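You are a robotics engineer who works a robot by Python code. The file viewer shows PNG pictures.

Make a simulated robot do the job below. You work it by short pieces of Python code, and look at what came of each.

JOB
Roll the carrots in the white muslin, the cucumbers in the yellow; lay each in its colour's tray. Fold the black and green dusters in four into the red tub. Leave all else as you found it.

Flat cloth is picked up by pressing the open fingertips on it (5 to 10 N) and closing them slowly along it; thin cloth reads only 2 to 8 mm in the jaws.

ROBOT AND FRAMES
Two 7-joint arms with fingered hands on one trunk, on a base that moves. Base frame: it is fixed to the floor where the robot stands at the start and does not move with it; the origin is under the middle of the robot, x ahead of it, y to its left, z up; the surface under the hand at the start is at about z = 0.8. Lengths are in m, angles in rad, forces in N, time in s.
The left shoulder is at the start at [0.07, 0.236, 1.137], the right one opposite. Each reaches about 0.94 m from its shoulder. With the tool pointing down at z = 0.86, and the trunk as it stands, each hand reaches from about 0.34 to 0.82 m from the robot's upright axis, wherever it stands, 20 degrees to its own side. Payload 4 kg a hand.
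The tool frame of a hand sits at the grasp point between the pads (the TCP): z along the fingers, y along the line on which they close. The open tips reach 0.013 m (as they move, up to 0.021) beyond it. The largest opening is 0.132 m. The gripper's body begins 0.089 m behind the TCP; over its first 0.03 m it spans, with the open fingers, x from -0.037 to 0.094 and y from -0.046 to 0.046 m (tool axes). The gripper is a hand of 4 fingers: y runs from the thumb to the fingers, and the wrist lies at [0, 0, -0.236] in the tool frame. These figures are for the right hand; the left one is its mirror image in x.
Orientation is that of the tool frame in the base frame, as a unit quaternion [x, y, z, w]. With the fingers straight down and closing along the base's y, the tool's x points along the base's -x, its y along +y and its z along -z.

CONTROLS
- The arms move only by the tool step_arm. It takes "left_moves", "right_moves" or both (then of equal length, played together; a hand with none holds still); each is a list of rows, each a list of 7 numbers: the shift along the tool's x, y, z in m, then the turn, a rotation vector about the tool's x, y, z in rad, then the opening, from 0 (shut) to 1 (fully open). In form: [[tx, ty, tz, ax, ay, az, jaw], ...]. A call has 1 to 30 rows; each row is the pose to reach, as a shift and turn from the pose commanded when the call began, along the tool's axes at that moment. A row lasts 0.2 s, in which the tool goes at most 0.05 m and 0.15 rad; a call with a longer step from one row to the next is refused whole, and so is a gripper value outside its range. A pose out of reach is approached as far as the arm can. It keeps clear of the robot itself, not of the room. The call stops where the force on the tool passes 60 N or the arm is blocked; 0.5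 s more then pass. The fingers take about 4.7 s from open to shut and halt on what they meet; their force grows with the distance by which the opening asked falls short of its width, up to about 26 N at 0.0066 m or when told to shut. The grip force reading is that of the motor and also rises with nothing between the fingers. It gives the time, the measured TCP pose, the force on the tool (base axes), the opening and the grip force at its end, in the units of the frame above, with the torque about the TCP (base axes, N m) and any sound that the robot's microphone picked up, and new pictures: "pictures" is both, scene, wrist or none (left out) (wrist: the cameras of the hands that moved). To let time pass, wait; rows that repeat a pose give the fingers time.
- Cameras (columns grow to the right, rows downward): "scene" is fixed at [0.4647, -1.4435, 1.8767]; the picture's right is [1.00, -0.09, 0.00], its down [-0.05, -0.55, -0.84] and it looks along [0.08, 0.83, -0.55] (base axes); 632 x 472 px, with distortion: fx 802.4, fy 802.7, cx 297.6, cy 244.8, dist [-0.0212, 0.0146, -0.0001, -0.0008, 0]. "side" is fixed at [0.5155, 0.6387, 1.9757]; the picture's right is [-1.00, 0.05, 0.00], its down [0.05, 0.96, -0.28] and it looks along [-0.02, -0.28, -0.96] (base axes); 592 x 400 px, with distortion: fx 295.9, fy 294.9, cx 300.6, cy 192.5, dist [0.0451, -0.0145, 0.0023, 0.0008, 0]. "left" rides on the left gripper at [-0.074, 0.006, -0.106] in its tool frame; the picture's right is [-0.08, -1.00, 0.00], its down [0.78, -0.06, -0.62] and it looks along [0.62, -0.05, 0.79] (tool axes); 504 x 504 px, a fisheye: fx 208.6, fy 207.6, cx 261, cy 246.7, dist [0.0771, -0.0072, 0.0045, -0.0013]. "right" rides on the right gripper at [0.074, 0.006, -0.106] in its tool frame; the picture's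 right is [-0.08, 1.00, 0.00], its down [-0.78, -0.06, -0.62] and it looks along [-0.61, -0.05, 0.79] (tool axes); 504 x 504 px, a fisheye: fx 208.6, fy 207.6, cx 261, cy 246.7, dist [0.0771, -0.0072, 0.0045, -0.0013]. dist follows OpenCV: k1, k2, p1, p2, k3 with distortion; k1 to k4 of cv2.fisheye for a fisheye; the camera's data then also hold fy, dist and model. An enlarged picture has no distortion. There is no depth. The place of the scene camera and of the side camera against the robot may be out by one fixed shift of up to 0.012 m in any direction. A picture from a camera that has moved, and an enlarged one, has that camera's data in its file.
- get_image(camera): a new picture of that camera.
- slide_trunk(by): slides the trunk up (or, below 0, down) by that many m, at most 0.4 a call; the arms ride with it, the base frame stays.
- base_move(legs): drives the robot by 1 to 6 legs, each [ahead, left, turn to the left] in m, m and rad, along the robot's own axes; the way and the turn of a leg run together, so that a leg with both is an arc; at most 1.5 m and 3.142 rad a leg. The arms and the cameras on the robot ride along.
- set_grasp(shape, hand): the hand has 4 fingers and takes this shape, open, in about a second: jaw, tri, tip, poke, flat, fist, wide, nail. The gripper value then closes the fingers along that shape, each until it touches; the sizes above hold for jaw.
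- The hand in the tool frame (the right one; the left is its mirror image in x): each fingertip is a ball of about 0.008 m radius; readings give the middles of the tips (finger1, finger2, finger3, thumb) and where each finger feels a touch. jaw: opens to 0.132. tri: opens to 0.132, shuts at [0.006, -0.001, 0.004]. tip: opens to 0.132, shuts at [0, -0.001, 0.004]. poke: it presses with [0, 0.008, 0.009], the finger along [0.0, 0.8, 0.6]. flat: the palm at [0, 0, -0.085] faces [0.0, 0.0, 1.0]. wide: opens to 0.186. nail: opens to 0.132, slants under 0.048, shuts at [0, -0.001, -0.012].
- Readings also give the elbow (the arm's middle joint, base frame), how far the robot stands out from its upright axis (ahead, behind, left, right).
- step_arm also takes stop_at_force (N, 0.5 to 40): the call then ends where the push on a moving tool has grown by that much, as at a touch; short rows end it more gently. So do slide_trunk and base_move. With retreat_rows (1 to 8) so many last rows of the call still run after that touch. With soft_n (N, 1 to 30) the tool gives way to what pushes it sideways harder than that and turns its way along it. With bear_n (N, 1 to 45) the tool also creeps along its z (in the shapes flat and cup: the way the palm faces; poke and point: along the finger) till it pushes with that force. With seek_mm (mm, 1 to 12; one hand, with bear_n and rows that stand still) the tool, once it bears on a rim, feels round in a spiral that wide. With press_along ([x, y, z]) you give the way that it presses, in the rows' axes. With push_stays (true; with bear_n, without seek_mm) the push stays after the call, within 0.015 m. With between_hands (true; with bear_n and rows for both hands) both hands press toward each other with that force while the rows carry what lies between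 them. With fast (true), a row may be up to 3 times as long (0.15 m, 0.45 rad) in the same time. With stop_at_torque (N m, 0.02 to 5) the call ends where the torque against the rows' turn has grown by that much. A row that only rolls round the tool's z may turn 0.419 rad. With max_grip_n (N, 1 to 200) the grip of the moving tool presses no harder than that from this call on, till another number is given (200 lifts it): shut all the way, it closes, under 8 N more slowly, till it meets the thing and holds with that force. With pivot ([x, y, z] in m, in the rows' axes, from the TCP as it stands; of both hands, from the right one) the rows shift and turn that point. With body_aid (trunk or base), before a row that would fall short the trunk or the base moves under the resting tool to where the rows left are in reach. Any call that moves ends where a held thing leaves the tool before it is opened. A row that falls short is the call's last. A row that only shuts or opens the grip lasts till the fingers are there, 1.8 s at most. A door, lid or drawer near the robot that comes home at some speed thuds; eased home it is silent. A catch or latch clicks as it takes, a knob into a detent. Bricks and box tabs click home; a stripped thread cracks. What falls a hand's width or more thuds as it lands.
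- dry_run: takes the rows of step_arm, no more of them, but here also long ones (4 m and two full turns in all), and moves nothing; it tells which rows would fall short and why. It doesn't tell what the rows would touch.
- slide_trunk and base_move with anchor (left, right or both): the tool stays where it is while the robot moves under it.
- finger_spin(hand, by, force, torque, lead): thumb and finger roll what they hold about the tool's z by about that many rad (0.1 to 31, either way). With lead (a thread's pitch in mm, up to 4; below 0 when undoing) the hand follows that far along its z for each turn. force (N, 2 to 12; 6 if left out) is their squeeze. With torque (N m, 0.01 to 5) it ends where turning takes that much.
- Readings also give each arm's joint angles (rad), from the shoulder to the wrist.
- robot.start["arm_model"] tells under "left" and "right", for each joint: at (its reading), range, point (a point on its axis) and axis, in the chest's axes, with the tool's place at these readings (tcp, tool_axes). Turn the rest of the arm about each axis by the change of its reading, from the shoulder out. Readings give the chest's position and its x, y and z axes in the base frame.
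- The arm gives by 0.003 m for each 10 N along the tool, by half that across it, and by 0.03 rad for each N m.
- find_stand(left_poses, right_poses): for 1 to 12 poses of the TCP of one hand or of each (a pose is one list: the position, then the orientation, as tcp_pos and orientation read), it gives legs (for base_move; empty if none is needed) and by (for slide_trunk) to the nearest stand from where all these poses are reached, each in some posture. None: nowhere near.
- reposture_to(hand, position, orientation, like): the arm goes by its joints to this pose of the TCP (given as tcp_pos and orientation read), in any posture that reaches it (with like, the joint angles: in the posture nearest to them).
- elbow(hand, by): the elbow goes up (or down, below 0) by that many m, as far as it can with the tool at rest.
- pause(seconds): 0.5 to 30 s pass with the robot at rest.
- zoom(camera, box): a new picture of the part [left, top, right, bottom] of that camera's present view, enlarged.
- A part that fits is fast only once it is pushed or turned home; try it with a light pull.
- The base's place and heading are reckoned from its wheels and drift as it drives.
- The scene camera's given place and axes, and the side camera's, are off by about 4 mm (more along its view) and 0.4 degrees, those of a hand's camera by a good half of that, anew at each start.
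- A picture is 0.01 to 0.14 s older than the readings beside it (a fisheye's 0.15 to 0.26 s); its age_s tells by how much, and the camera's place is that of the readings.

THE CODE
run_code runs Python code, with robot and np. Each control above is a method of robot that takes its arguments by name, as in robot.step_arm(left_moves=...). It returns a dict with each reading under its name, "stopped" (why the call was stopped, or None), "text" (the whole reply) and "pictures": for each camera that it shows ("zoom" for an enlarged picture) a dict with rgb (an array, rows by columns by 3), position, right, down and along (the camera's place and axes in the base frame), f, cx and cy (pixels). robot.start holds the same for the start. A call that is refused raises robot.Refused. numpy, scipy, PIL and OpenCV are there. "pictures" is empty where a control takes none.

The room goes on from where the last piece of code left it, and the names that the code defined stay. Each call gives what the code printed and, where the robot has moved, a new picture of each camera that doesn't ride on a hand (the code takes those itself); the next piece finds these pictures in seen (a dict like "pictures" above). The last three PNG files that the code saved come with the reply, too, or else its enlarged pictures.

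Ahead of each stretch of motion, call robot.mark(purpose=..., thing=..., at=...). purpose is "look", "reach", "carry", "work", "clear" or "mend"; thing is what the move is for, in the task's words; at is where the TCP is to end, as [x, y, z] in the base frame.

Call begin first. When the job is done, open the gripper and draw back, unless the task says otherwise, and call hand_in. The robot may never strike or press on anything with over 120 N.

Request:
begin()

```text
The code runs in /workdir/runs/start0.
time: 0.0
left_tcp_pos: [0.3791, 0.4115, 0.9608]
left_orientation: [0.001, 1.0, -0.002, 0.0]
left_ft_force: [0.0, 0.0, 0.0]
left_ft_torque: [0.0, 0.0, 0.0]
left_opening: 0.1318
left_gripper_force: 0.1
left_shape: jaw
left_fingertips: [[-0.0233, 0.0741, 0.0052], [0.0001, 0.0739, 0.0054], [0.0231, 0.0741, 0.0049], [-0.0004, -0.0764, 0.004]]
left_joint angles: [-0.031, 2.246, 0.059, 2.224, -1.126, 0.529, -2.337]
left_elbow: [0.1081, 0.505, 1.355]
right_tcp_pos: [0.5573, 0.0439, 0.95]
right_orientation: [0.002, 1.0, -0.004, -0.003]
right_ft_force: [0.0, 0.0, 0.0]
right_ft_torque: [0.0, 0.0, 0.0]
right_opening: 0.1318
right_gripper_force: 0.1
right_shape: jaw
right_fingertips: [[0.0232, 0.0741, 0.0049], [-0.0008, 0.0741, 0.0055], [-0.023, 0.0745, 0.0049], [0.0, -0.0755, 0.0041]]
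right_joint angles: [2.135, -0.065, -2.059, 1.319, -1.208, 0.674, 1.372]
right_elbow: [0.369, -0.1851, 1.3091]
trunk travel left (down, up): [-0.616, 0.324]
robot x, y, heading: [-0.0013, -0.0009, 0.002]
stands out: [0.61, 0.29, 0.59, 0.3]
chest position: [0.0033, 0.0021, 1.1368]
chest axes: [[1.0, 0.0, -0.0031], [0.0, 1.0, -0.0018], [0.0031, 0.0018, 1.0]]
at 0 s; pictures: scene, side
```

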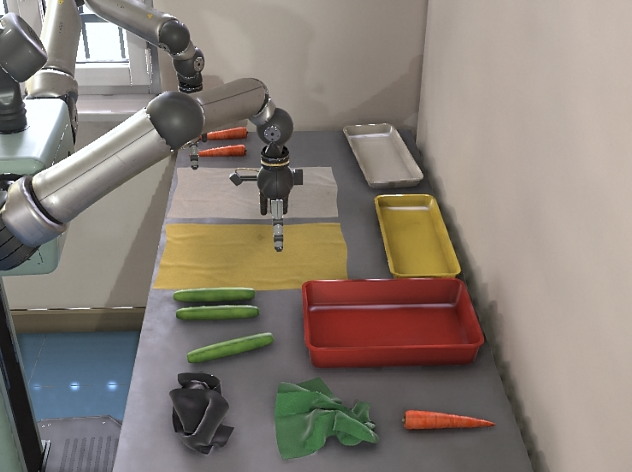

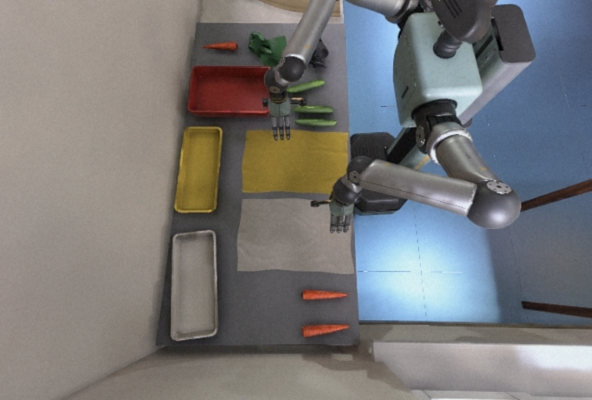

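```python
import json, cv2
from PIL import Image
print(robot.start.keys())
for k,v in robot.start['pictures'].items():
    print(k,{a:(b if a!='rgb' else b.shape) for a,b in v.items()})
print(robot.start['arm_model'])
z=robot.zoom(camera='scene',box=[140,340,400,472])
print(z['text'])
print({a:(b if a!='rgb' else b.shape) for a,b in z['pictures']['zoom'].items()})
z=robot.zoom(camera='scene',box=[140,200,400,380])
z=robot.zoom(camera='scene',box=[150,110,440,230])
```

```text
dict_keys(['stopped', 'text', 'time', 'left_tcp_pos', 'left_orientation', 'left_ft_force', 'left_ft_torque', 'left_opening', 'left_gripper_force', 'left_shape', 'left_fingertips', 'left_joint angles', 'left_elbow', 'right_tcp_pos', 'right_orientation', 'right_ft_force', 'right_ft_torque', 'right_opening', 'right_gripper_force', 'right_shape', 'right_fingertips', 'right_joint angles', 'right_elbow', 'trunk travel left (down, up)', 'robot x, y, heading', 'stands out', 'chest position', 'chest axes', 'pictures', 'arm_model'])
scene {'position': array([ 0.4647, -1.4435,  1.8767]), 'right': array([ 0.9958, -0.0914,  0.    ]), 'down': array([-0.0501, -0.5458, -0.8364]), 'along': array([ 0.0764,  0.8329, -0.5481]), 'f': 802.4, 'cx': 297.6, 'cy': 244.8, 'fy': 802.7, 'dist': array([-0.0212,  0.0146, -0.0001, -0.0008,  0.    ]), 'model': 'radial', 'age_s': 0.035, 'rgb': (472, 632, 3)}
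right {'position': array([0.4835, 0.0504, 1.0558]), 'right': array([ 0.0852,  0.9964, -0.0073]), 'down': array([ 0.787 , -0.0629,  0.6138]), 'along': array([ 0.6111, -0.058 , -0.7895]), 'f': 208.6, 'cx': 261.0, 'cy': 246.7, 'fy': 207.6, 'dist': array([ 0.0771, -0.0072,  0.0045, -0.0013]), 'model': 'fisheye', 'age_s': 0.244, 'rgb': (504, 504, 3)}
left {'position': array([0.4522, 0.4171, 1.0663]), 'right': array([ 0.0733, -0.9973,  0.0036]), 'down': array([-0.7855, -0.0554,  0.6165]), 'along': array([-0.6146, -0.0481, -0.7873]), 'f': 208.6, 'cx': 261.0, 'cy': 246.7, 'fy': 207.6, 'dist': array([ 0.0771, -0.0072,  0.0045, -0.0013]), 'model': 'fisheye', 'age_s': 0.236, 'rgb': (504, 504, 3)}
side {'position': array([0.5155, 0.6387, 1.9757]), 'right': array([-0.9985,  0.0546,  0.    ]), 'down': array([ 0.0524,  0.9592, -0.2777]), 'along': array([-0.0152, -0.2773, -0.9607]), 'f': 295.9, 'cx': 300.6, 'cy': 192.5, 'fy': 294.9, 'dist': array([ 0.0451, -0.0145,  0.0023,  0.0008,  0.    ]), 'model': 'radial', 'age_s': 0.045, 'rgb': (400, 592, 3)}
{'left': {'at': [-0.03229, 2.24624, 0.05847, 2.2239, -1.12626, 0.52796, -2.3363], 'range': [[-1.15192, 2.96706], [-0.40143, 2.56563], [-2.56563, 2.56563], [0.03491, 2.51327], [-1.46608, 1.46608], [-2.00713, 2.00713], [-3.00197, 3.00197]], 'point': [[0.0665, 0.1602, 0.0008], [0.0665, 0.2334, 0.0009], [0.0684, 0.3146, 0.0662], [0.1042, 0.503, 0.219], [0.343, 0.3809, 0.132], [0.3719, 0.4083, 0.0644], [0.3722, 0.4083, 0.0094]], 'axis': [[0.0, -1.0, -0.0018], [0.9996, 0.0001, -0.0292], [-0.0182, -0.7793, -0.6264], [0.0357, 0.6256, -0.7793], [-0.6216, -0.5967, -0.5075], [-0.6911, 0.7227, -0.0033], [-0.0054, -0.0006, 1.0]], 'slides': [False, False, False, False, False, False, False], 'tcp': [0.3732, 0.4084, -0.172], 'tool_axes': [[-1.0, 0.0024, -0.0054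], [0.0024, 1.0, 0.0006], [0.0054, 0.0006, -1.0]]}, 'right': {'at': [2.13489, -0.0651, -2.06001, 1.31964, -1.20864, 0.67422, 1.37218], 'range': [[-1.15192, 2.96706], [-0.40143, 2.56563], [-2.56563, 2.56563], [0.03491, 2.51327], [-1.46608, 1.46608], [-2.00713, 2.00713], [-3.00197, 3.00197]], 'point': [[0.0665, -0.1644, 0.0002], [0.0665, -0.2376, 0.0], [0.1542, -0.2309, 0.0559], [0.3653, -0.1877, 0.1729], [0.5033, 0.0511, 0.1144], [0.5513, 0.041, 0.0531], [0.5513, 0.0408, -0.0019]], 'axis': [[0.0, -1.0, -0.0018], [0.5372, 0.0016, -0.8435], [0.8417, 0.064, 0.5362], [-0.4999, 0.4676, 0.729], [0.7646, -0.1571, 0.6251], [0.2033, 0.9791, -0.0026], [0.0006, -0.0027, -1.0]], 'slides': [False, False, False, False, False, False, False], 'tcp': [0.5514, 0.0403, -0.1832], 'tool_axes': [[-1.0, 0.0061, -0.0006], [0.0061, 1.0, -0.0027], [0.0006, -0.0027, -1.0]]}}
2.43 times; it has an f, cx and cy of its own
{'position': array([ 0.4647, -1.4435,  1.8767]), 'right': array([ 0.9958, -0.0914,  0.    ]), 'down': array([-0.0501, -0.5458, -0.8364]), 'along': array([ 0.0764,  0.8329, -0.5481]), 'f': 1947.0, 'cx': 382.8, 'cy': -143.1, 'age_s': 0.035, 'rgb': (472, 632, 3)}
at 0 s; pictures: 002_zoom.png, 003_zoom.png, 004_zoom.png
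```

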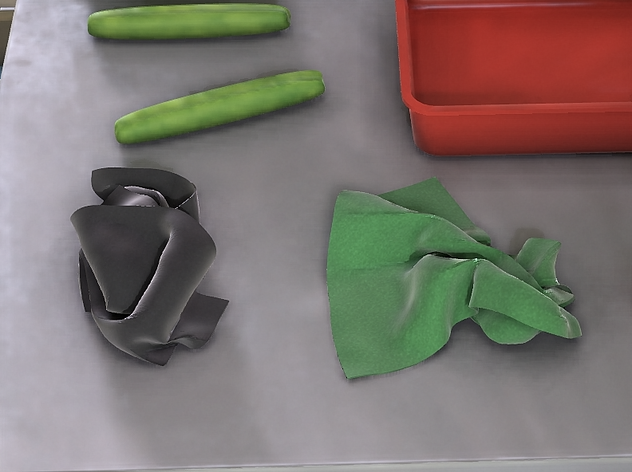

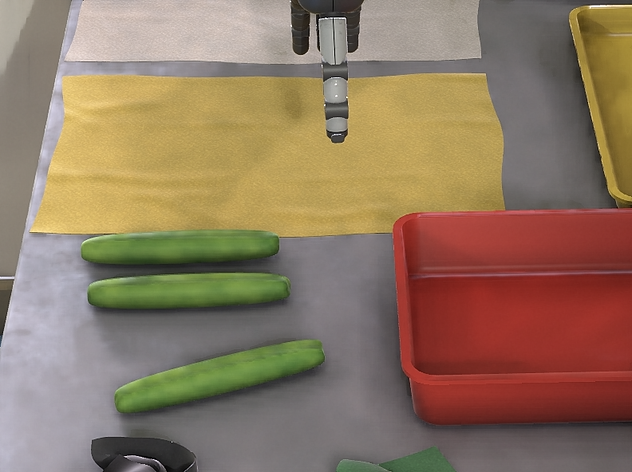

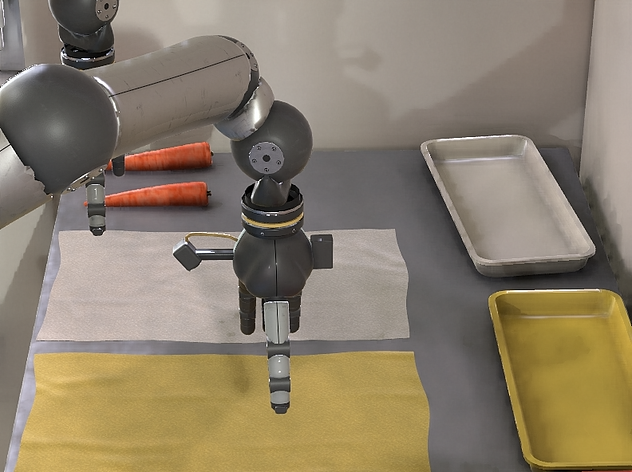

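```python
from scipy.spatial.transform import Rotation as Rot, Slerp
def ray(p,u,v):
    f=p['f']; fy=p.get('fy',f)
    K=np.array([[f,0,p['cx']],[0,fy,p['cy']],[0,0,1.]])
    pt=np.array([[[u,v]]],float)
    m=p.get('model')
    if m=='fisheye': x,y=cv2.fisheye.undistortPoints(pt,K,np.array(p['dist'],float))[0,0]
    elif m=='radial': x,y=cv2.undistortPoints(pt,K,np.array(p['dist'],float))[0,0]
    else: x,y=(u-p['cx'])/f,(v-p['cy'])/fy
    d=np.array(p['right'])*x+np.array(p['down'])*y+np.array(p['along'])
    return np.array(p['position']),d/np.linalg.norm(d)
def onz(p,u,v,z=0.8):
    o,d=ray(p,u,v); return o+d*(z-o[2])/d[2]
def proj(p,P):
    P=np.atleast_2d(np.array(P,float))-np.array(p['position'])
    c=np.stack([P@np.array(p['right']),P@np.array(p['down']),P@np.array(p['along'])],1)
    f=p['f']; fy=p.get('fy',f); m=p.get('model')
    x=c[:,0]/c[:,2]; y=c[:,1]/c[:,2]
    if m=='fisheye':
        r=np.hypot(c[:,0],c[:,1])+1e-12; th=np.arctan2(r,c[:,2]); k=p['dist']
        td=th*(1+k[0]*th**2+k[1]*th**4+k[2]*th**6+k[3]*th**8)
        x=td*c[:,0]/r; y=td*c[:,1]/r
    elif m=='radial':
        k1,k2,p1,p2,k3=p['dist']; r2=x*x+y*y; s=1+k1*r2+k2*r2**2+k3*r2**3
        x,y=x*s+2*p1*x*y+p2*(r2+2*x*x), y*s+p1*(r2+2*y*y)+2*p2*x*y
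    return np.stack([f*x+p['cx'],fy*y+p['cy']],1)
def tri(obs):
    A=np.zeros((3,3));b=np.zeros(3);rs=[ray(*o) for o in obs]
    for o,d in rs:
        M=np.eye(3)-np.outer(d,d);A+=M;b+=M@o
    X=np.linalg.solve(A,b)
    return X,[float(np.linalg.norm(np.cross(X-o,d))) for o,d in rs]
def ortho(p,xr,yr,z=0.8,ppm=1000,name=None,grid=0.05):
    # top view: up = +x, left = +y
    H=int((xr[1]-xr[0])*ppm);W=int((yr[1]-yr[0])*ppm)
    xs=xr[1]-(np.arange(H)+.5)/ppm; ys=yr[1]-(np.arange(W)+.5)/ppm
    X,Y=np.meshgrid(xs,ys,indexing='ij')
    uv=proj(p,np.stack([X.ravel(),Y.ravel(),np.full(X.size,z)],1)).astype(np.float32)
    im=cv2.remap(np.ascontiguousarray(p['rgb']),uv[:,0].reshape(H,W),uv[:,1].reshape(H,W),cv2.INTER_CUBIC)
    if grid:
        ov=im.copy()
        for x in np.arange(np.ceil(xr[0]/grid)*grid,xr[1],grid):
            r=int((xr[1]-x)*ppm);cv2.line(ov,(0,r),(W,r),(0,255,255),1);cv2.putText(im,'%.2f'%x,(2,r-2),0,.38,(255,255,255),1);cv2.putText(ov,'%.2f'%x,(2,r-2),0,.38,(255,255,255),1)
        for y in np.arange(np.ceil(yr[0]/grid)*grid,yr[1],grid):
            c=int((yr[1]-y)*ppm);cv2.line(ov,(c,0),(c,H),(0,255,255),1);cv2.putText(im,'%.2f'%y,(c+2,11),0,.38,(255,255,255),1);cv2.putText(ov,'%.2f'%y,(c+2,11),0,.38,(255,255,255),1)
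        im=cv2.addWeighted(im,.75,ov,.25,0)
    if name: Image.fromarray(im).save(name)
    return im
P0=robot.start['pictures']
ortho(P0['side'],(0.2,1.1),(-0.8,0.95),ppm=800,name='o_side.png',grid=0.1)
ortho(P0['scene'],(0.2,1.1),(-0.8,0.95),ppm=800,name='o_scene.png',grid=0.1)
Image.fromarray(np.hstack([P0['left']['rgb'],P0['right']['rgb']])).save('hands.png')
```

```text
at 0 s; pictures: o_side.png, o_scene.png, hands.png
```

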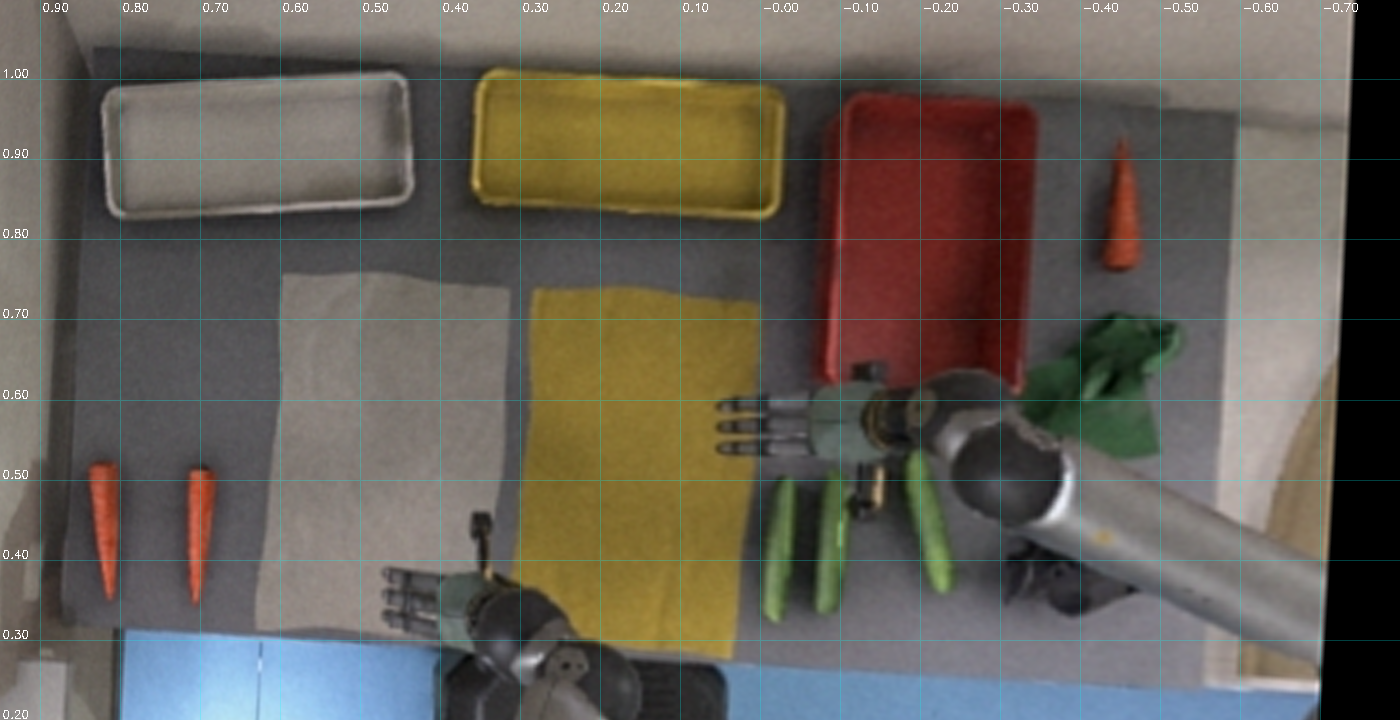

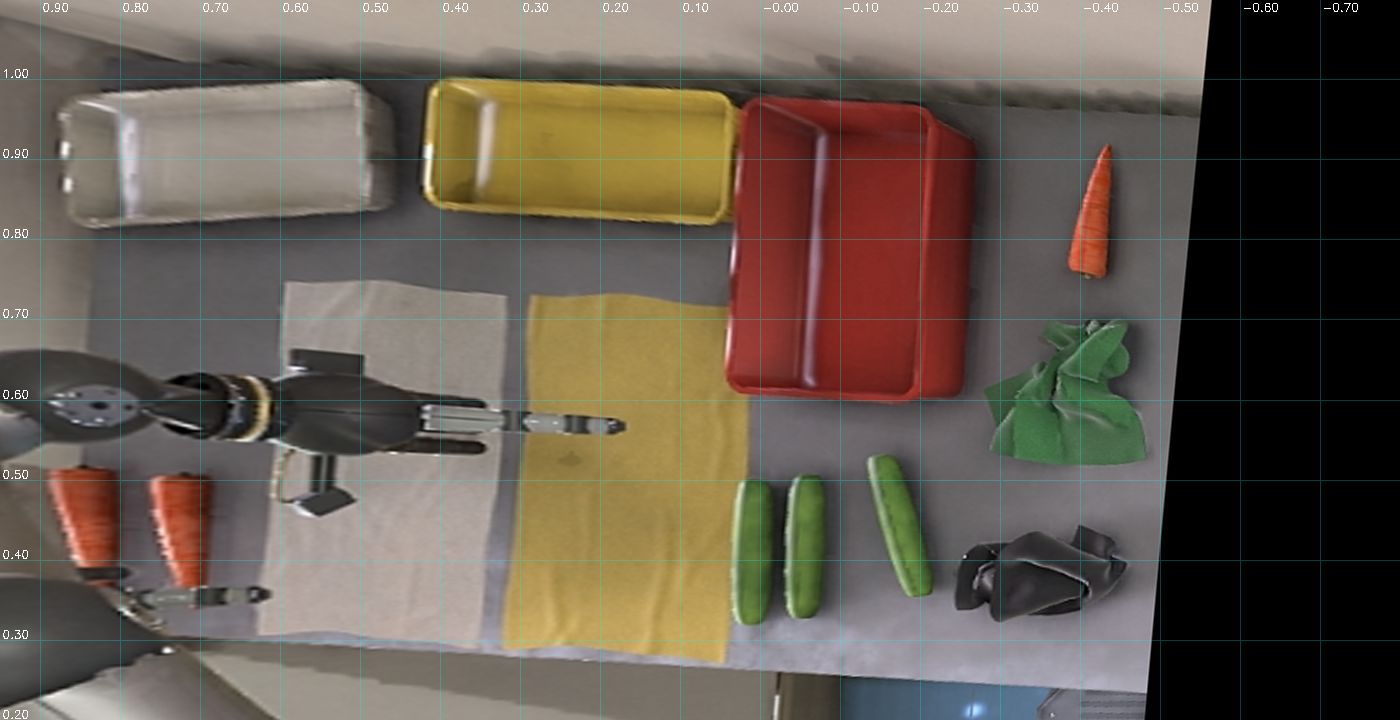

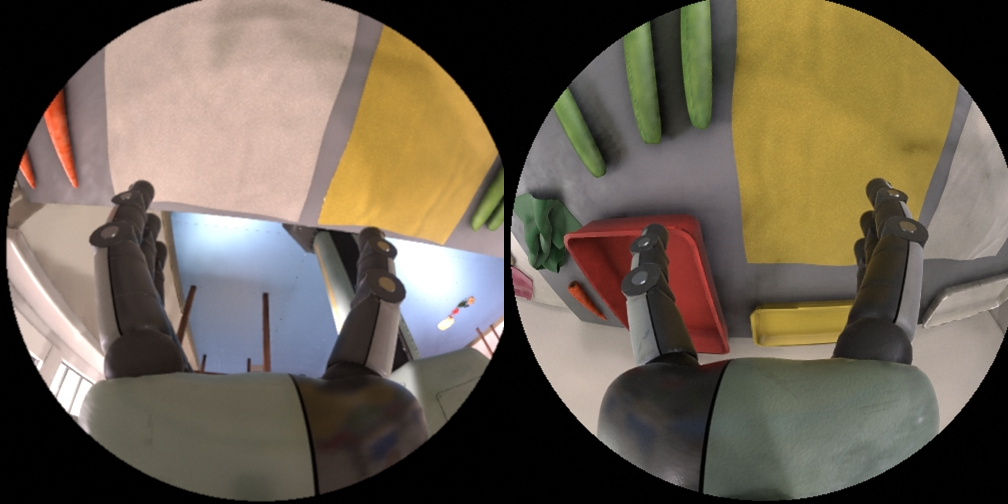

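```python
z1=robot.zoom(camera='scene',box=[0,250,260,472])
z2=robot.zoom(camera='side',box=[170,0,370,135])
z3=robot.zoom(camera='side',box=[260,100,480,360])
```

```text
at 0 s; pictures: 005_zoom.png, 006_zoom.png, 007_zoom.png
```

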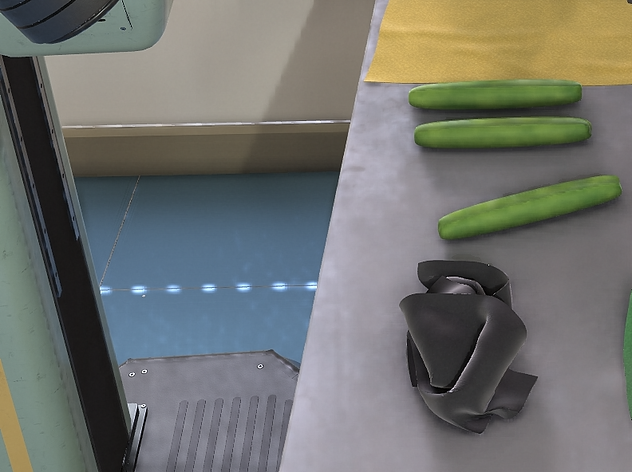

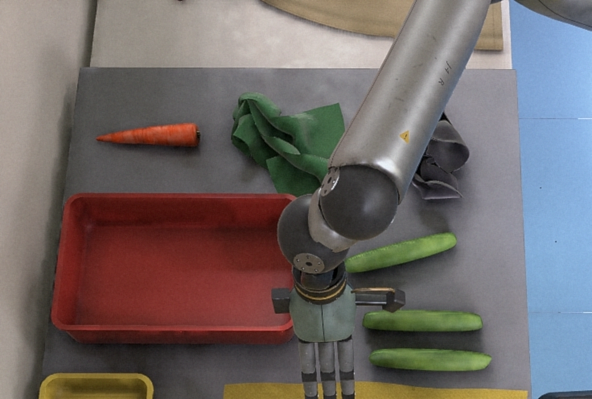

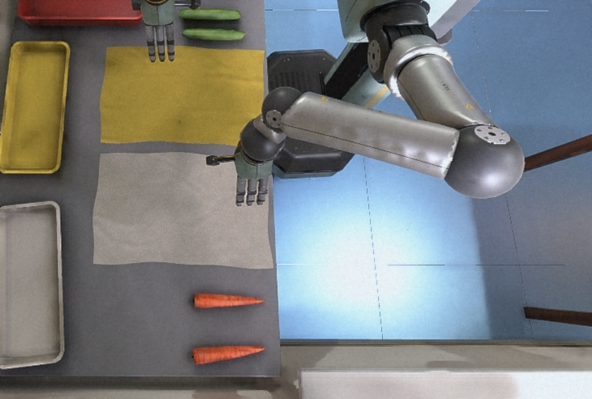

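```python
def zoomp(cam,box):
    return robot.zoom(camera=cam,box=[int(b) for b in box])['pictures']['zoom']
def zortho(cam,xr,yr,z=0.8,ppm=1500,name=None,grid=0.05,base=None):
    p=(base or P0)[cam]
    c=proj(p,[[x,y,z] for x in xr for y in yr])
    H,W=p['rgb'].shape[:2]
    box=[max(0,c[:,0].min()-2),max(0,c[:,1].min()-2),min(W,c[:,0].max()+3),min(H,c[:,1].max()+3)]
    zp=zoomp(cam,box)
    return ortho(zp,xr,yr,z,ppm,name,grid)
a=ortho(P0['right'],(0.25,0.85),(-0.3,0.45),ppm=1000)
b=ortho(P0['left'],(0.25,0.85),(0.0,0.9),ppm=1000)
Image.fromarray(np.hstack([b,a])).save('h_o.png')
zortho('side',(0.25,0.85),(-0.25,0.9),ppm=1200,name='s_o.png')
zortho('scene',(0.25,0.85),(-0.25,0.9),ppm=1200,name='c_o.png')
print(robot.dry_run(left_moves=[[0,0.2,0,0,0,0,1]]))
```

```text
{'stopped': None, 'text': 'every row is in reach\nleft fingertips at the last pose, as now bent (base frame): [[0.402, 0.685, 0.956], [0.379, 0.685, 0.956], [0.356, 0.685, 0.956], [0.378, 0.535, 0.958]]', 'every row is in reach': '', 'left fingertips at the last pose, as now bent (base frame)': [[0.402, 0.685, 0.956], [0.379, 0.685, 0.956], [0.356, 0.685, 0.956], [0.378, 0.535, 0.958]], 'pictures': {}}
at 0 s; pictures: scene, side, h_o.png, s_o.png, c_o.png
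```

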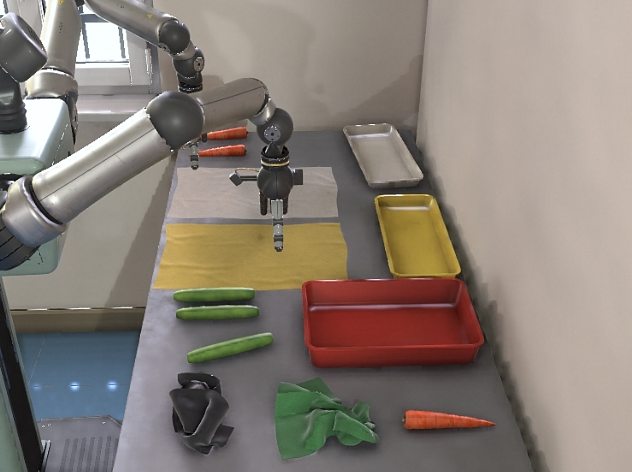

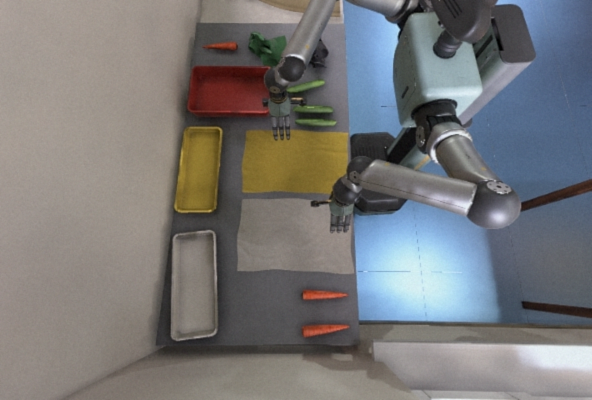

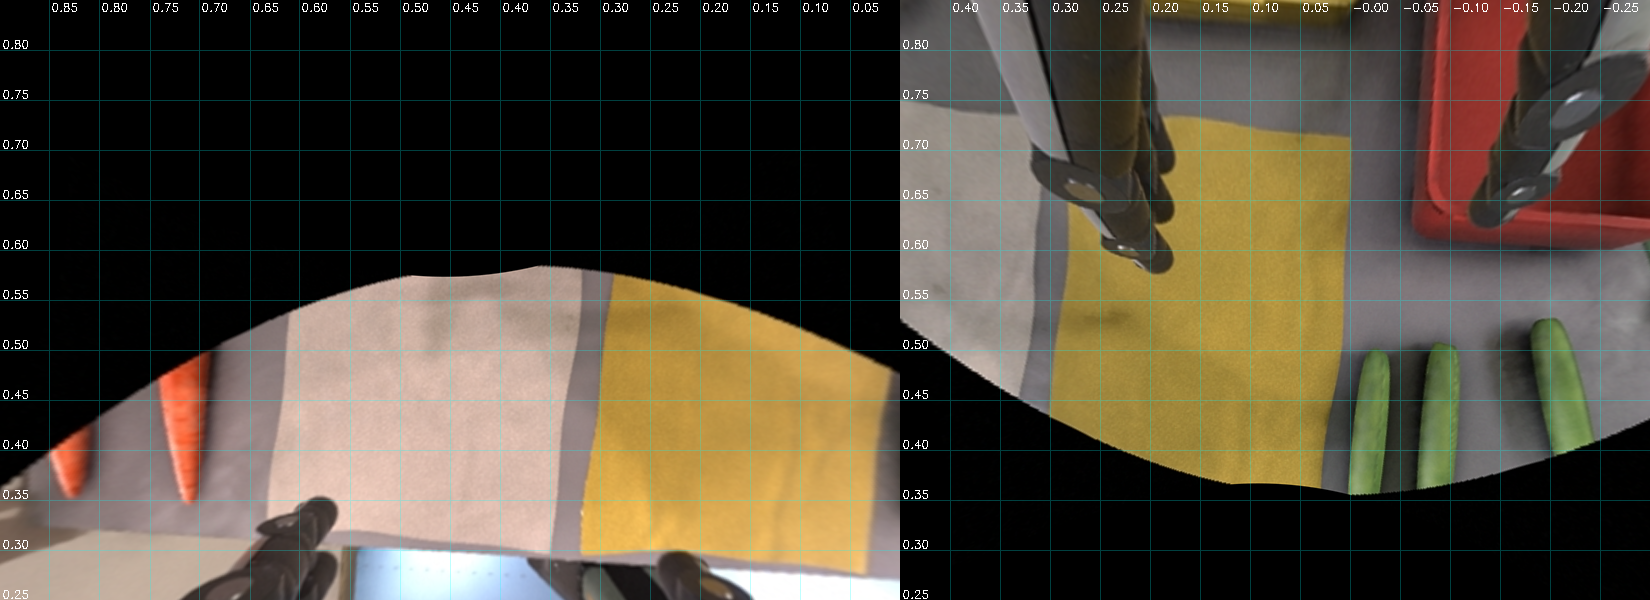

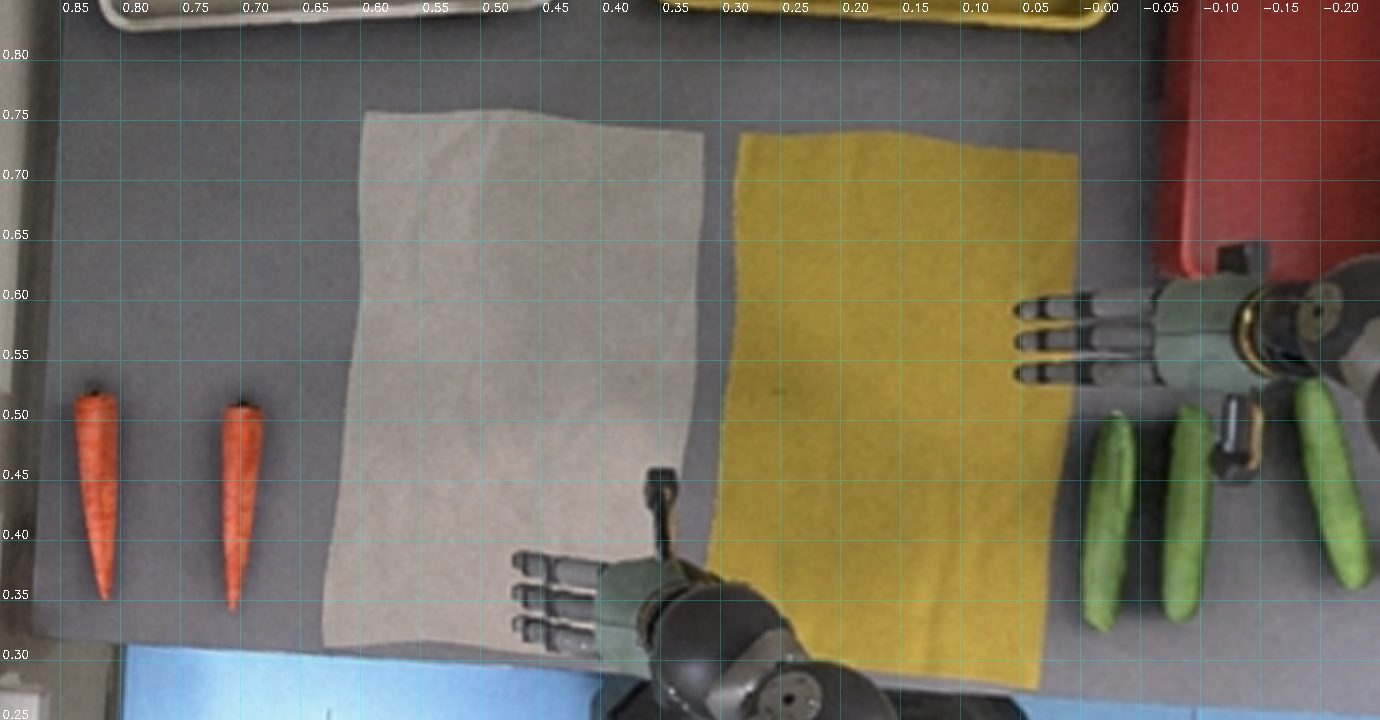

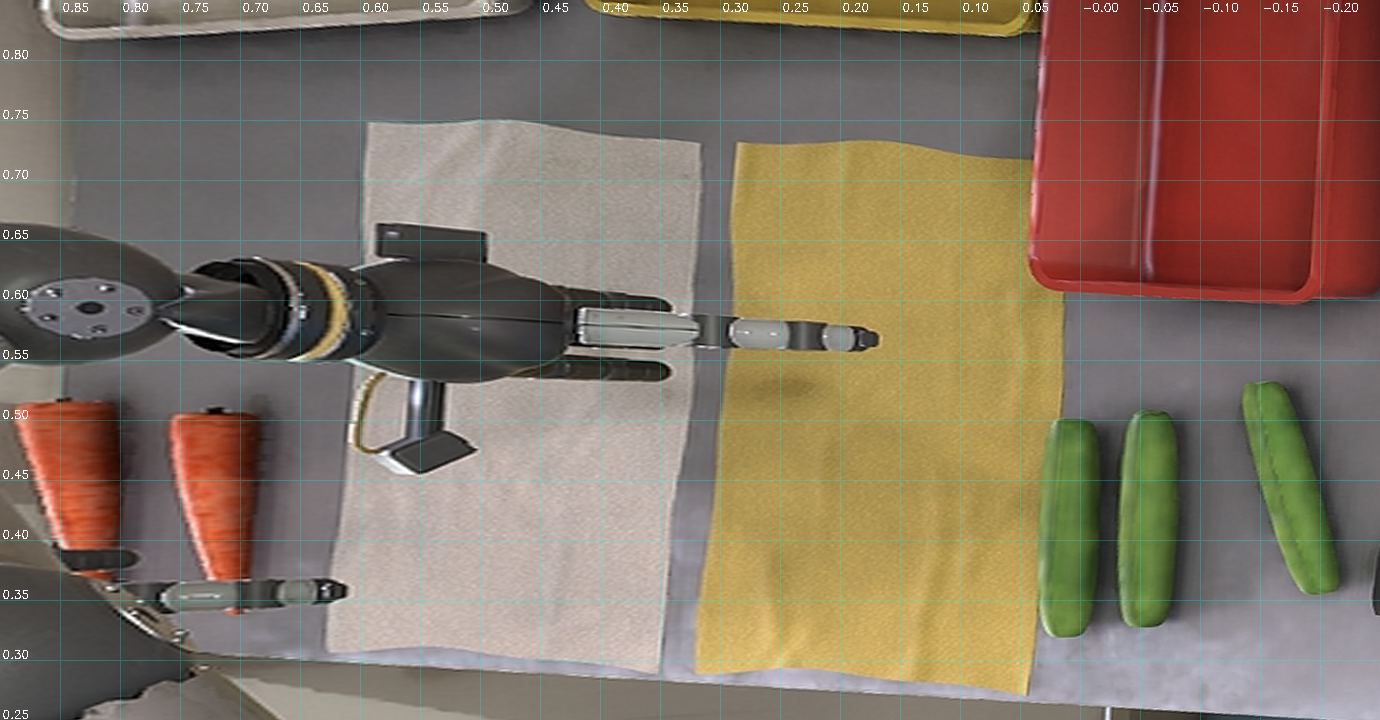

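```python
zs=zoomp('side',[280,270,480,400]); Image.fromarray(zs['rgb']).resize((1184,800),Image.BICUBIC).save('a.png')
zc=zoomp('scene',[40,40,300,234]); Image.fromarray(zc['rgb']).resize((1264,944),Image.BICUBIC).save('b.png')
for uv in [(380,322),(450,322),(510,322)]: print('floor side',onz(P0['side'],*uv,0))
for uv in [(30,333),(130,331)]: print('floor scene',onz(P0['scene'],*uv,0))
for uv in [(355,132),(400,137),(355,214),(395,211),(407,195),(408,150)]: print('base',onz(P0['side'],*uv,0.2))
for uv in [(45,419),(112,415),(122,423)]: print('base scene',onz(P0['scene'],*uv,0.2))
```

```text
floor side [0.04613697 0.91721008 0.        ]
floor side [-0.37509443  0.9349757   0.        ]
floor side [-0.73090647  0.94862848  0.        ]
floor scene [-0.30259848  0.91147577  0.        ]
floor scene [ 6.13951190e-02  8.90149234e-01 -2.22044605e-16]
base [ 0.10498841 -0.27233464  0.2       ]
base [-0.18475958 -0.21889412  0.2       ]
base [0.16339131 0.28096863 0.2       ]
base [-0.08134949  0.2749139   0.2       ]
base [-0.16959452  0.17771712  0.2       ]
base [-0.2225217  -0.12358825  0.2       ]
base scene [-0.10625498  0.26293132  0.2       ]
base scene [0.0837946  0.26185837 0.2       ]
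base scene [0.11537469 0.22741308 0.2       ]
at 0 s; pictures: a.png, b.png
```

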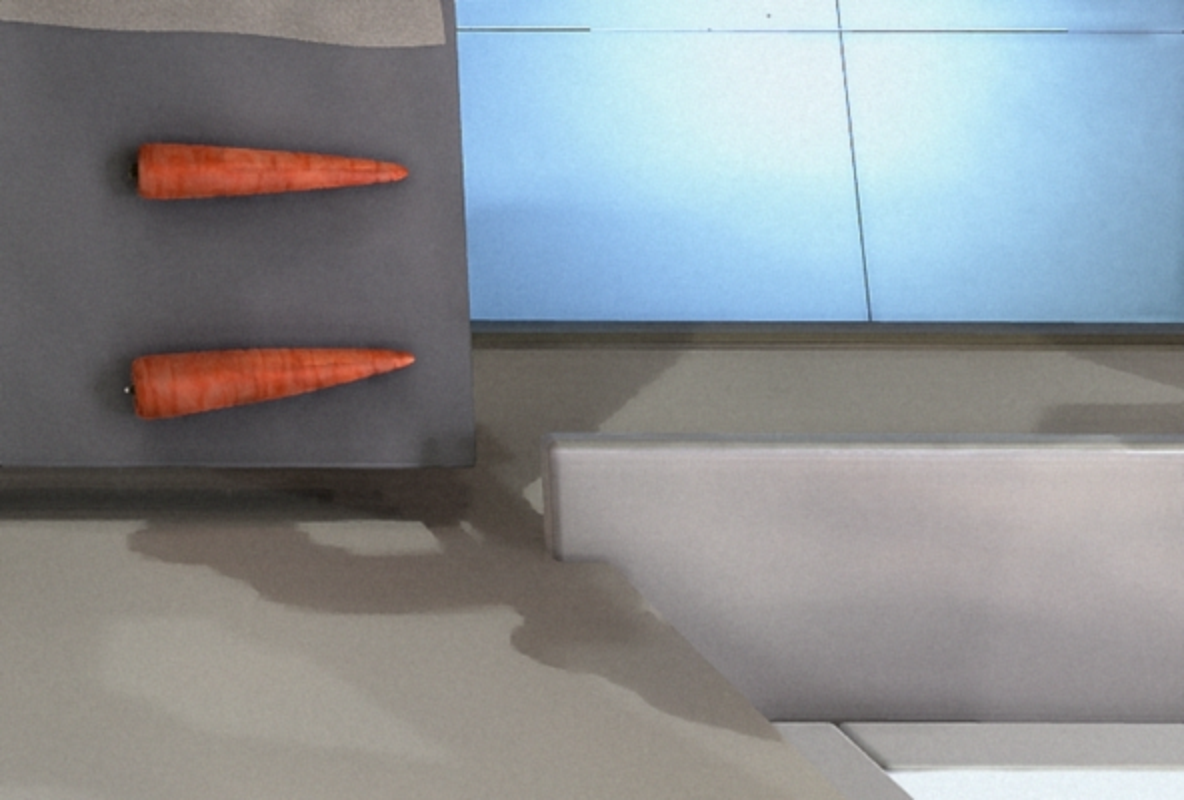

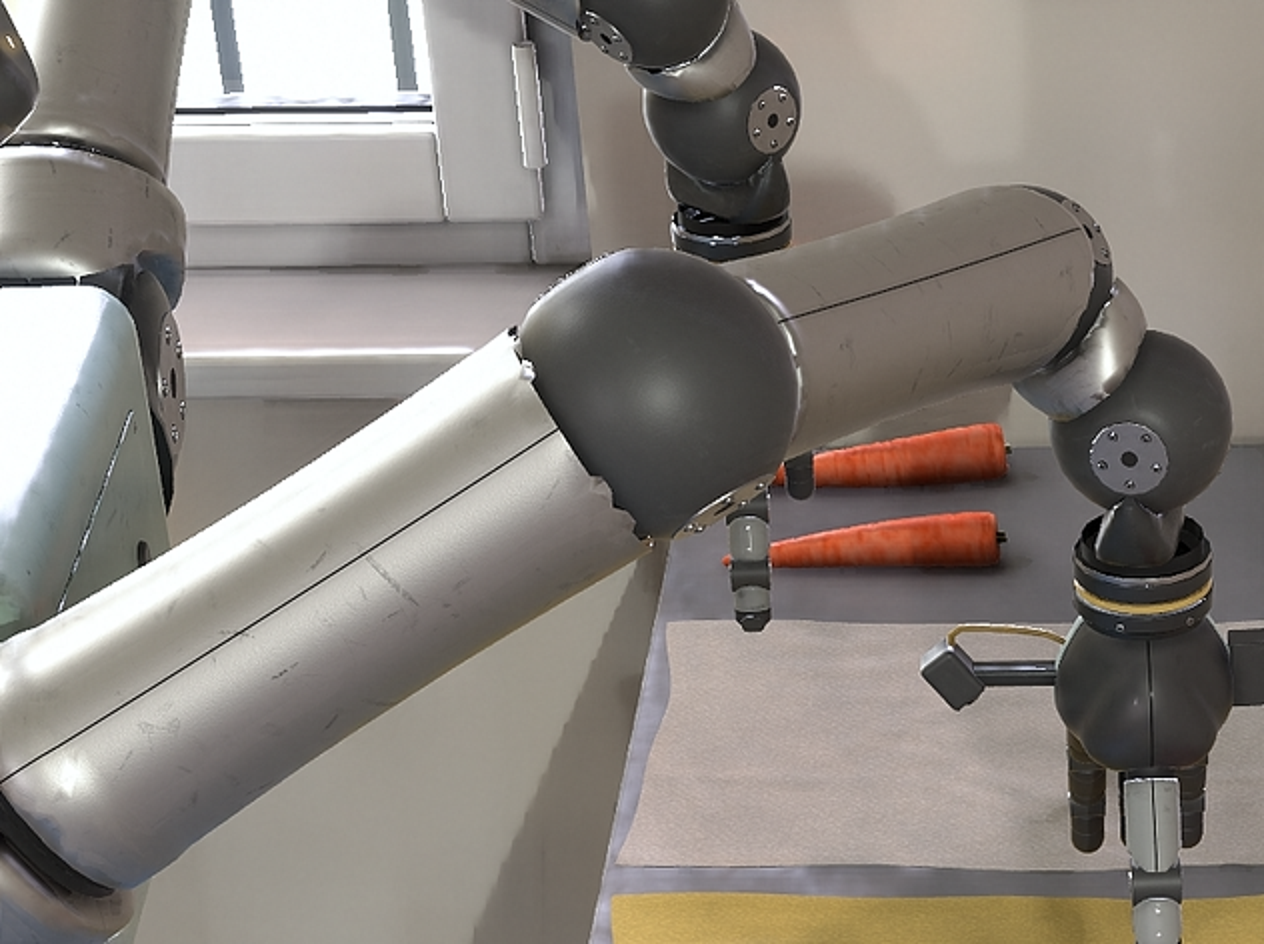

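```python
zb=zoomp('side',[330,110,480,230]); Image.fromarray(zb['rgb']).resize((1184,800),Image.BICUBIC).save('a.png')
zt=zoomp('scene',[320,110,500,290]); Image.fromarray(zt['rgb']).resize((1264,944),Image.BICUBIC).save('b.png')
zt2=zoomp('side',[150,110,260,350]); Image.fromarray(zt2['rgb']).resize((1184,800),Image.BICUBIC).save('c.png')
```

```text
at 0 s; pictures: a.png, b.png, c.png
```

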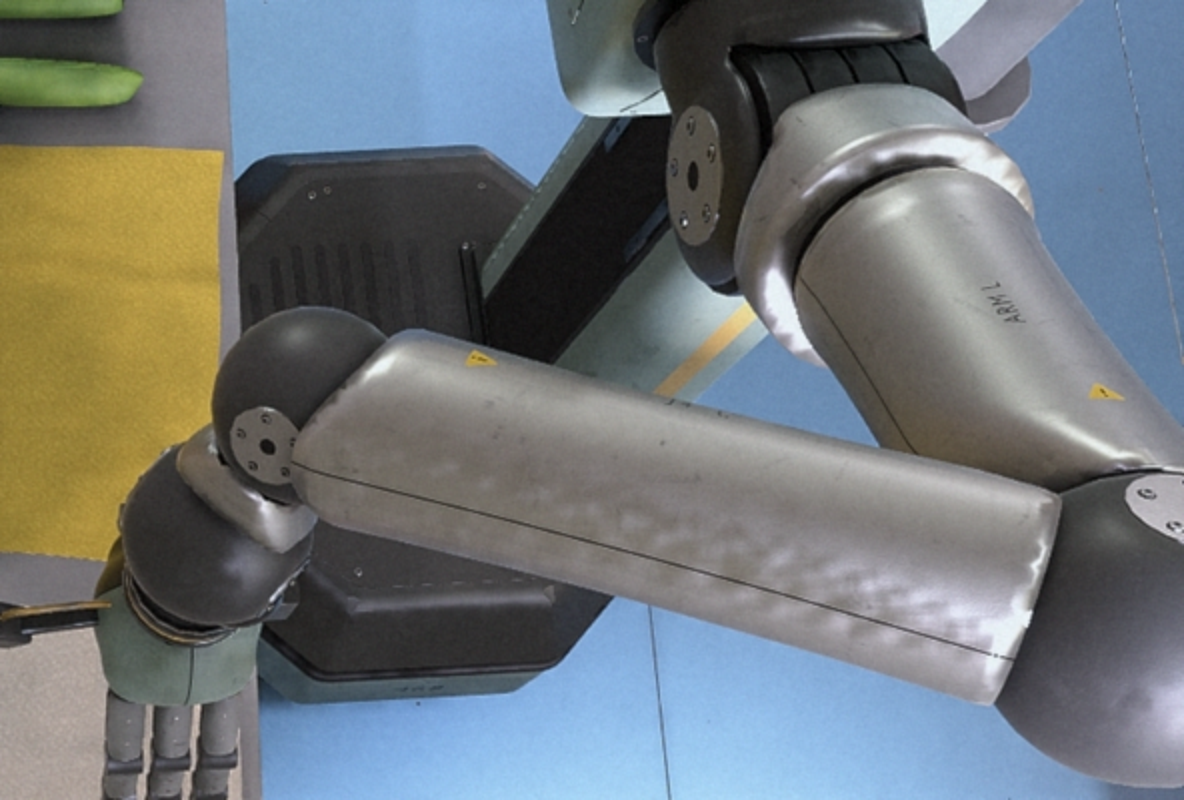

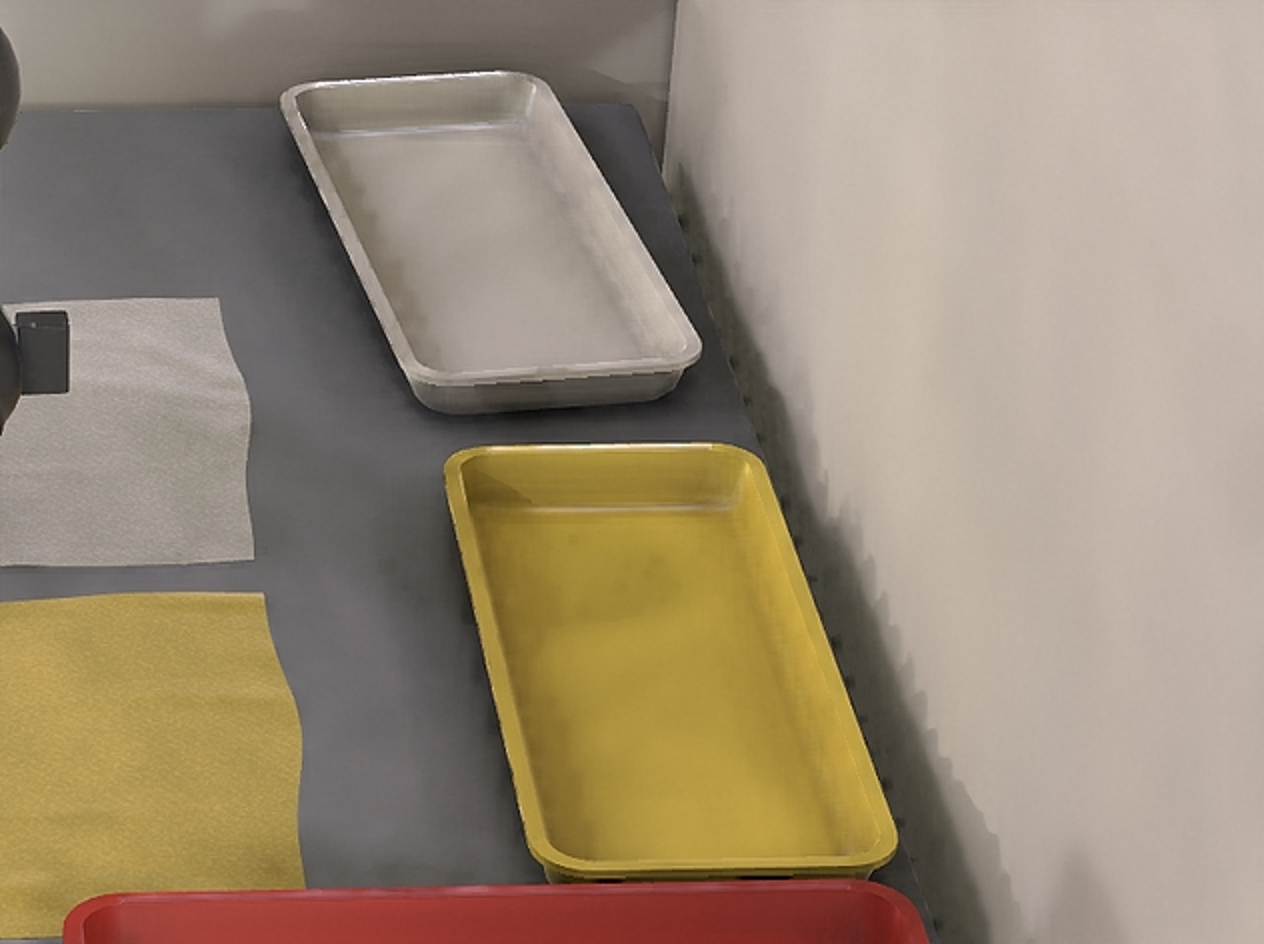

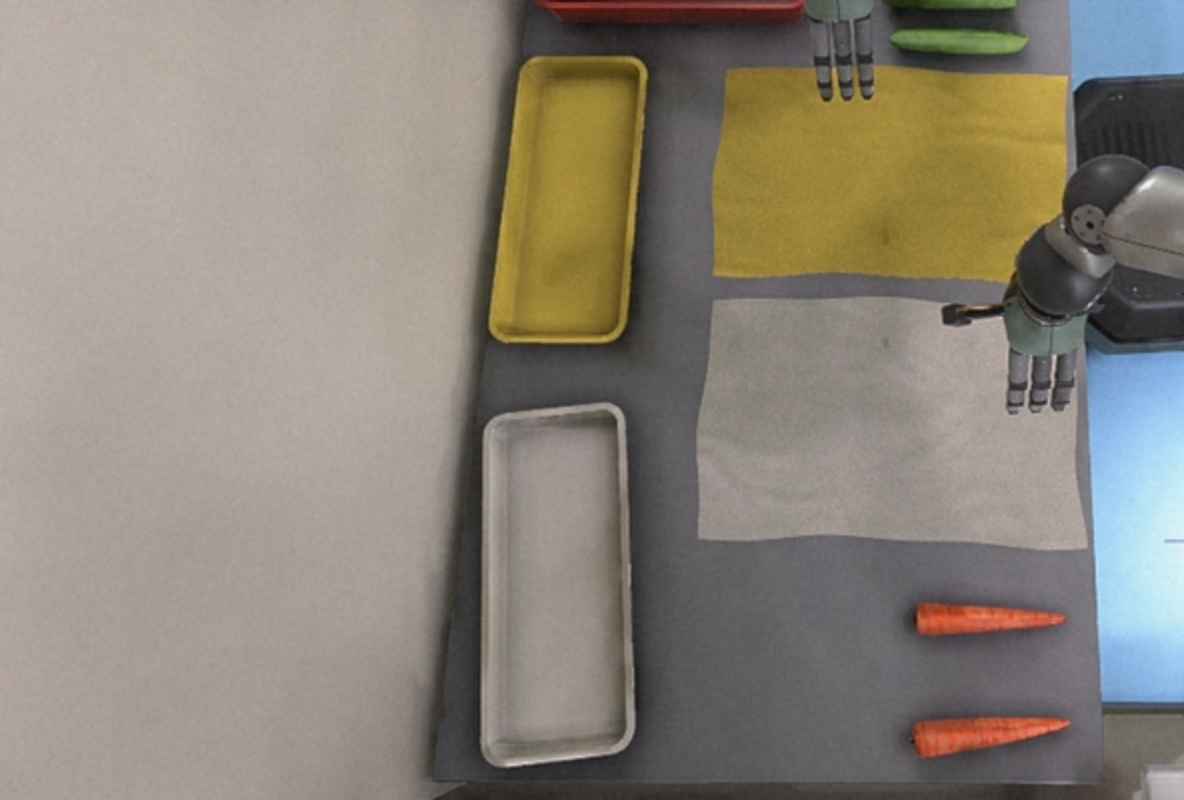

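```python
def T2(a,b,pa,pb): 
    X,e=tri([(pa,a[0]/2,a[1]/2),(pb,b[0]/2,b[1]/2)]); return X.round(3),np.round(e,3)
for n,a,b in [('yA',(441,447),(624,343)),('yB',(757,443),(486,342)),('yC',(905,868),(521,56)),('yD',(535,876),(650,56)),
 ('wA',(276,84),(636,752)),('wB',(535,68),(480,770)),('wC',(712,366),(483,417)),('wD',(415,386),(624,401)),
 ('wm farleft',(218,298),(698,538)),('wm farright',(254,559),(713,300)),('ym farleft',(263,593),(714,276)),('table corner',(630,103),(433,780))]:
    print(n,*T2(a,b,zt,zt2))
zc3=zoomp('scene',[280,260,510,460]); Image.fromarray(zc3['rgb']).resize((1264,944),Image.BICUBIC).save('a.png')
zs3=zoomp('side',[175,15,325,130]); Image.fromarray(zs3['rgb']).resize((1184,800),Image.BICUBIC).save('b.png')
AM=robot.start['arm_model']
def fk(side,q,full=False):
    m=AM[side]; R=np.eye(3); t=np.zeros(3); pts=[];axs=[]
    for i in range(7):
        a=np.array(m['axis'][i]);a/=np.linalg.norm(a);p=np.array(m['point'][i])
        pts.append(R@p+t);axs.append(R@a)
        Ri=Rot.from_rotvec(a*(q[i]-m['at'][i])).as_matrix()
        t=t+R@(p-Ri@p);R=R@Ri
    tcp=R@np.array(m['tcp'])+t; Rt=R@np.array(m['tool_axes']).T
    return (tcp,Rt,np.array(pts),np.array(axs)) if full else (tcp,Rt)
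for s in ['left','right']:
    tcp,Rt,pts,axs=fk(s,robot.start[s+'_joint angles'],True)
    print(s,tcp+robot.start['chest position'],np.linalg.norm(np.diff(pts,axis=0),axis=1).round(3))
    print(fk(s,np.zeros(7),True))
```

```text
yA [0.835 0.371 0.828] [0.002 0.002]
yB [0.996 0.361 0.828] [0.004 0.004]
yC [ 0.973 -0.012  0.832] [0.005 0.005]
yD [ 0.811 -0.004  0.831] [0.002 0.002]
wA [0.813 0.816 0.823] [0.002 0.002]
wB [0.973 0.824 0.824] [0.006 0.006]
wC [0.994 0.45  0.825] [0.005 0.005]
wD [0.834 0.44  0.825] [0.003 0.003]
wm farleft [0.753 0.598 0.797] [0.003 0.003]
wm farright [0.735 0.317 0.8  ] [0.003 0.003]
ym farleft [0.734 0.286 0.799] [0.003 0.003]
table corner [1.036 0.836 0.793] [0.006 0.006]
left [0.37669256 0.41011393 0.96526098] [0.073 0.104 0.245 0.282 0.078 0.055]
(array([ 0.0693559 ,  0.23511045, -0.94156124]), array([[-1.81263509e-04,  9.99998425e-01,  3.05233219e-03],
       [ 1.00001574e+00,  1.72411281e-04,  1.84732681e-03],
       [ 1.84534712e-03,  3.03966037e-03, -1.00000840e+00]]), array([[ 0.0665    ,  0.1602    ,  0.0008    ],
       [ 0.06650103,  0.2334    ,  0.00090002],
       [ 0.06682329,  0.23361392, -0.10331606],
       [ 0.09896606,  0.23400124, -0.34640191],
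       [ 0.06839048,  0.23457548, -0.62670113],
       [ 0.06862248,  0.23466828, -0.7051592 ],
       [ 0.068811  ,  0.23479581, -0.76015954]]), array([[ 0.00000000e+00, -9.99998380e-01, -1.79999708e-03],
       [ 9.99995236e-01,  4.18829341e-05,  3.08656292e-03],
       [-3.06625258e-03, -1.81578768e-03,  9.99993650e-01],
       [ 1.14506470e-04, -9.99998297e-01, -1.84174551e-03],
       [ 9.99995362e-01,  1.00789649e-04,  3.04399625e-03],
       [ 1.33838276e-04, -9.99998282e-01, -1.84857966e-03],
       [-3.05228714e-03, -1.84729955e-03,  9.99993635e-01]]))
right [0.55487923 0.04296841 0.95400183] [0.073 0.104 0.245 0.282 0.079 0.055]
(array([ 0.06929351, -0.23589901, -0.94227745]), array([[ 6.67479270e-06,  1.00001793e+00,  2.94339685e-03],
       [ 1.00001737e+00, -9.99148021e-06,  1.66276853e-03],
       [ 1.67929024e-03,  2.93977856e-03, -9.99998111e-01]]), array([[ 6.65000000e-02, -1.64400000e-01,  2.00000000e-04],
       [ 6.64423323e-02, -2.37600189e-01,  1.04724185e-04],
       [ 6.67829693e-02, -2.37391622e-01, -1.04110584e-01],
       [ 9.88899441e-02, -2.36929443e-01, -3.47189539e-01],
       [ 6.83157342e-02, -2.36465601e-01, -6.27469208e-01],
       [ 6.85866882e-02, -2.36357774e-01, -7.05977901e-01],
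       [ 6.87704172e-02, -2.36209189e-01, -7.60977757e-01]]), array([[ 0.00000000e+00, -9.99998380e-01, -1.79999708e-03],
       [-9.99995511e-01,  8.70878499e-05, -2.99503476e-03],
       [ 3.01623759e-03,  1.70870162e-03, -9.99993991e-01],
       [-3.14551824e-05, -9.99998452e-01, -1.75917300e-03],
       [-9.99995334e-01,  2.24292973e-05, -3.05483297e-03],
       [-1.84201569e-05, -9.99998484e-01, -1.74123452e-03],
       [ 2.94338559e-03,  1.66276217e-03, -9.99994286e-01]]))
at 0 s; pictures: a.png, b.png
```

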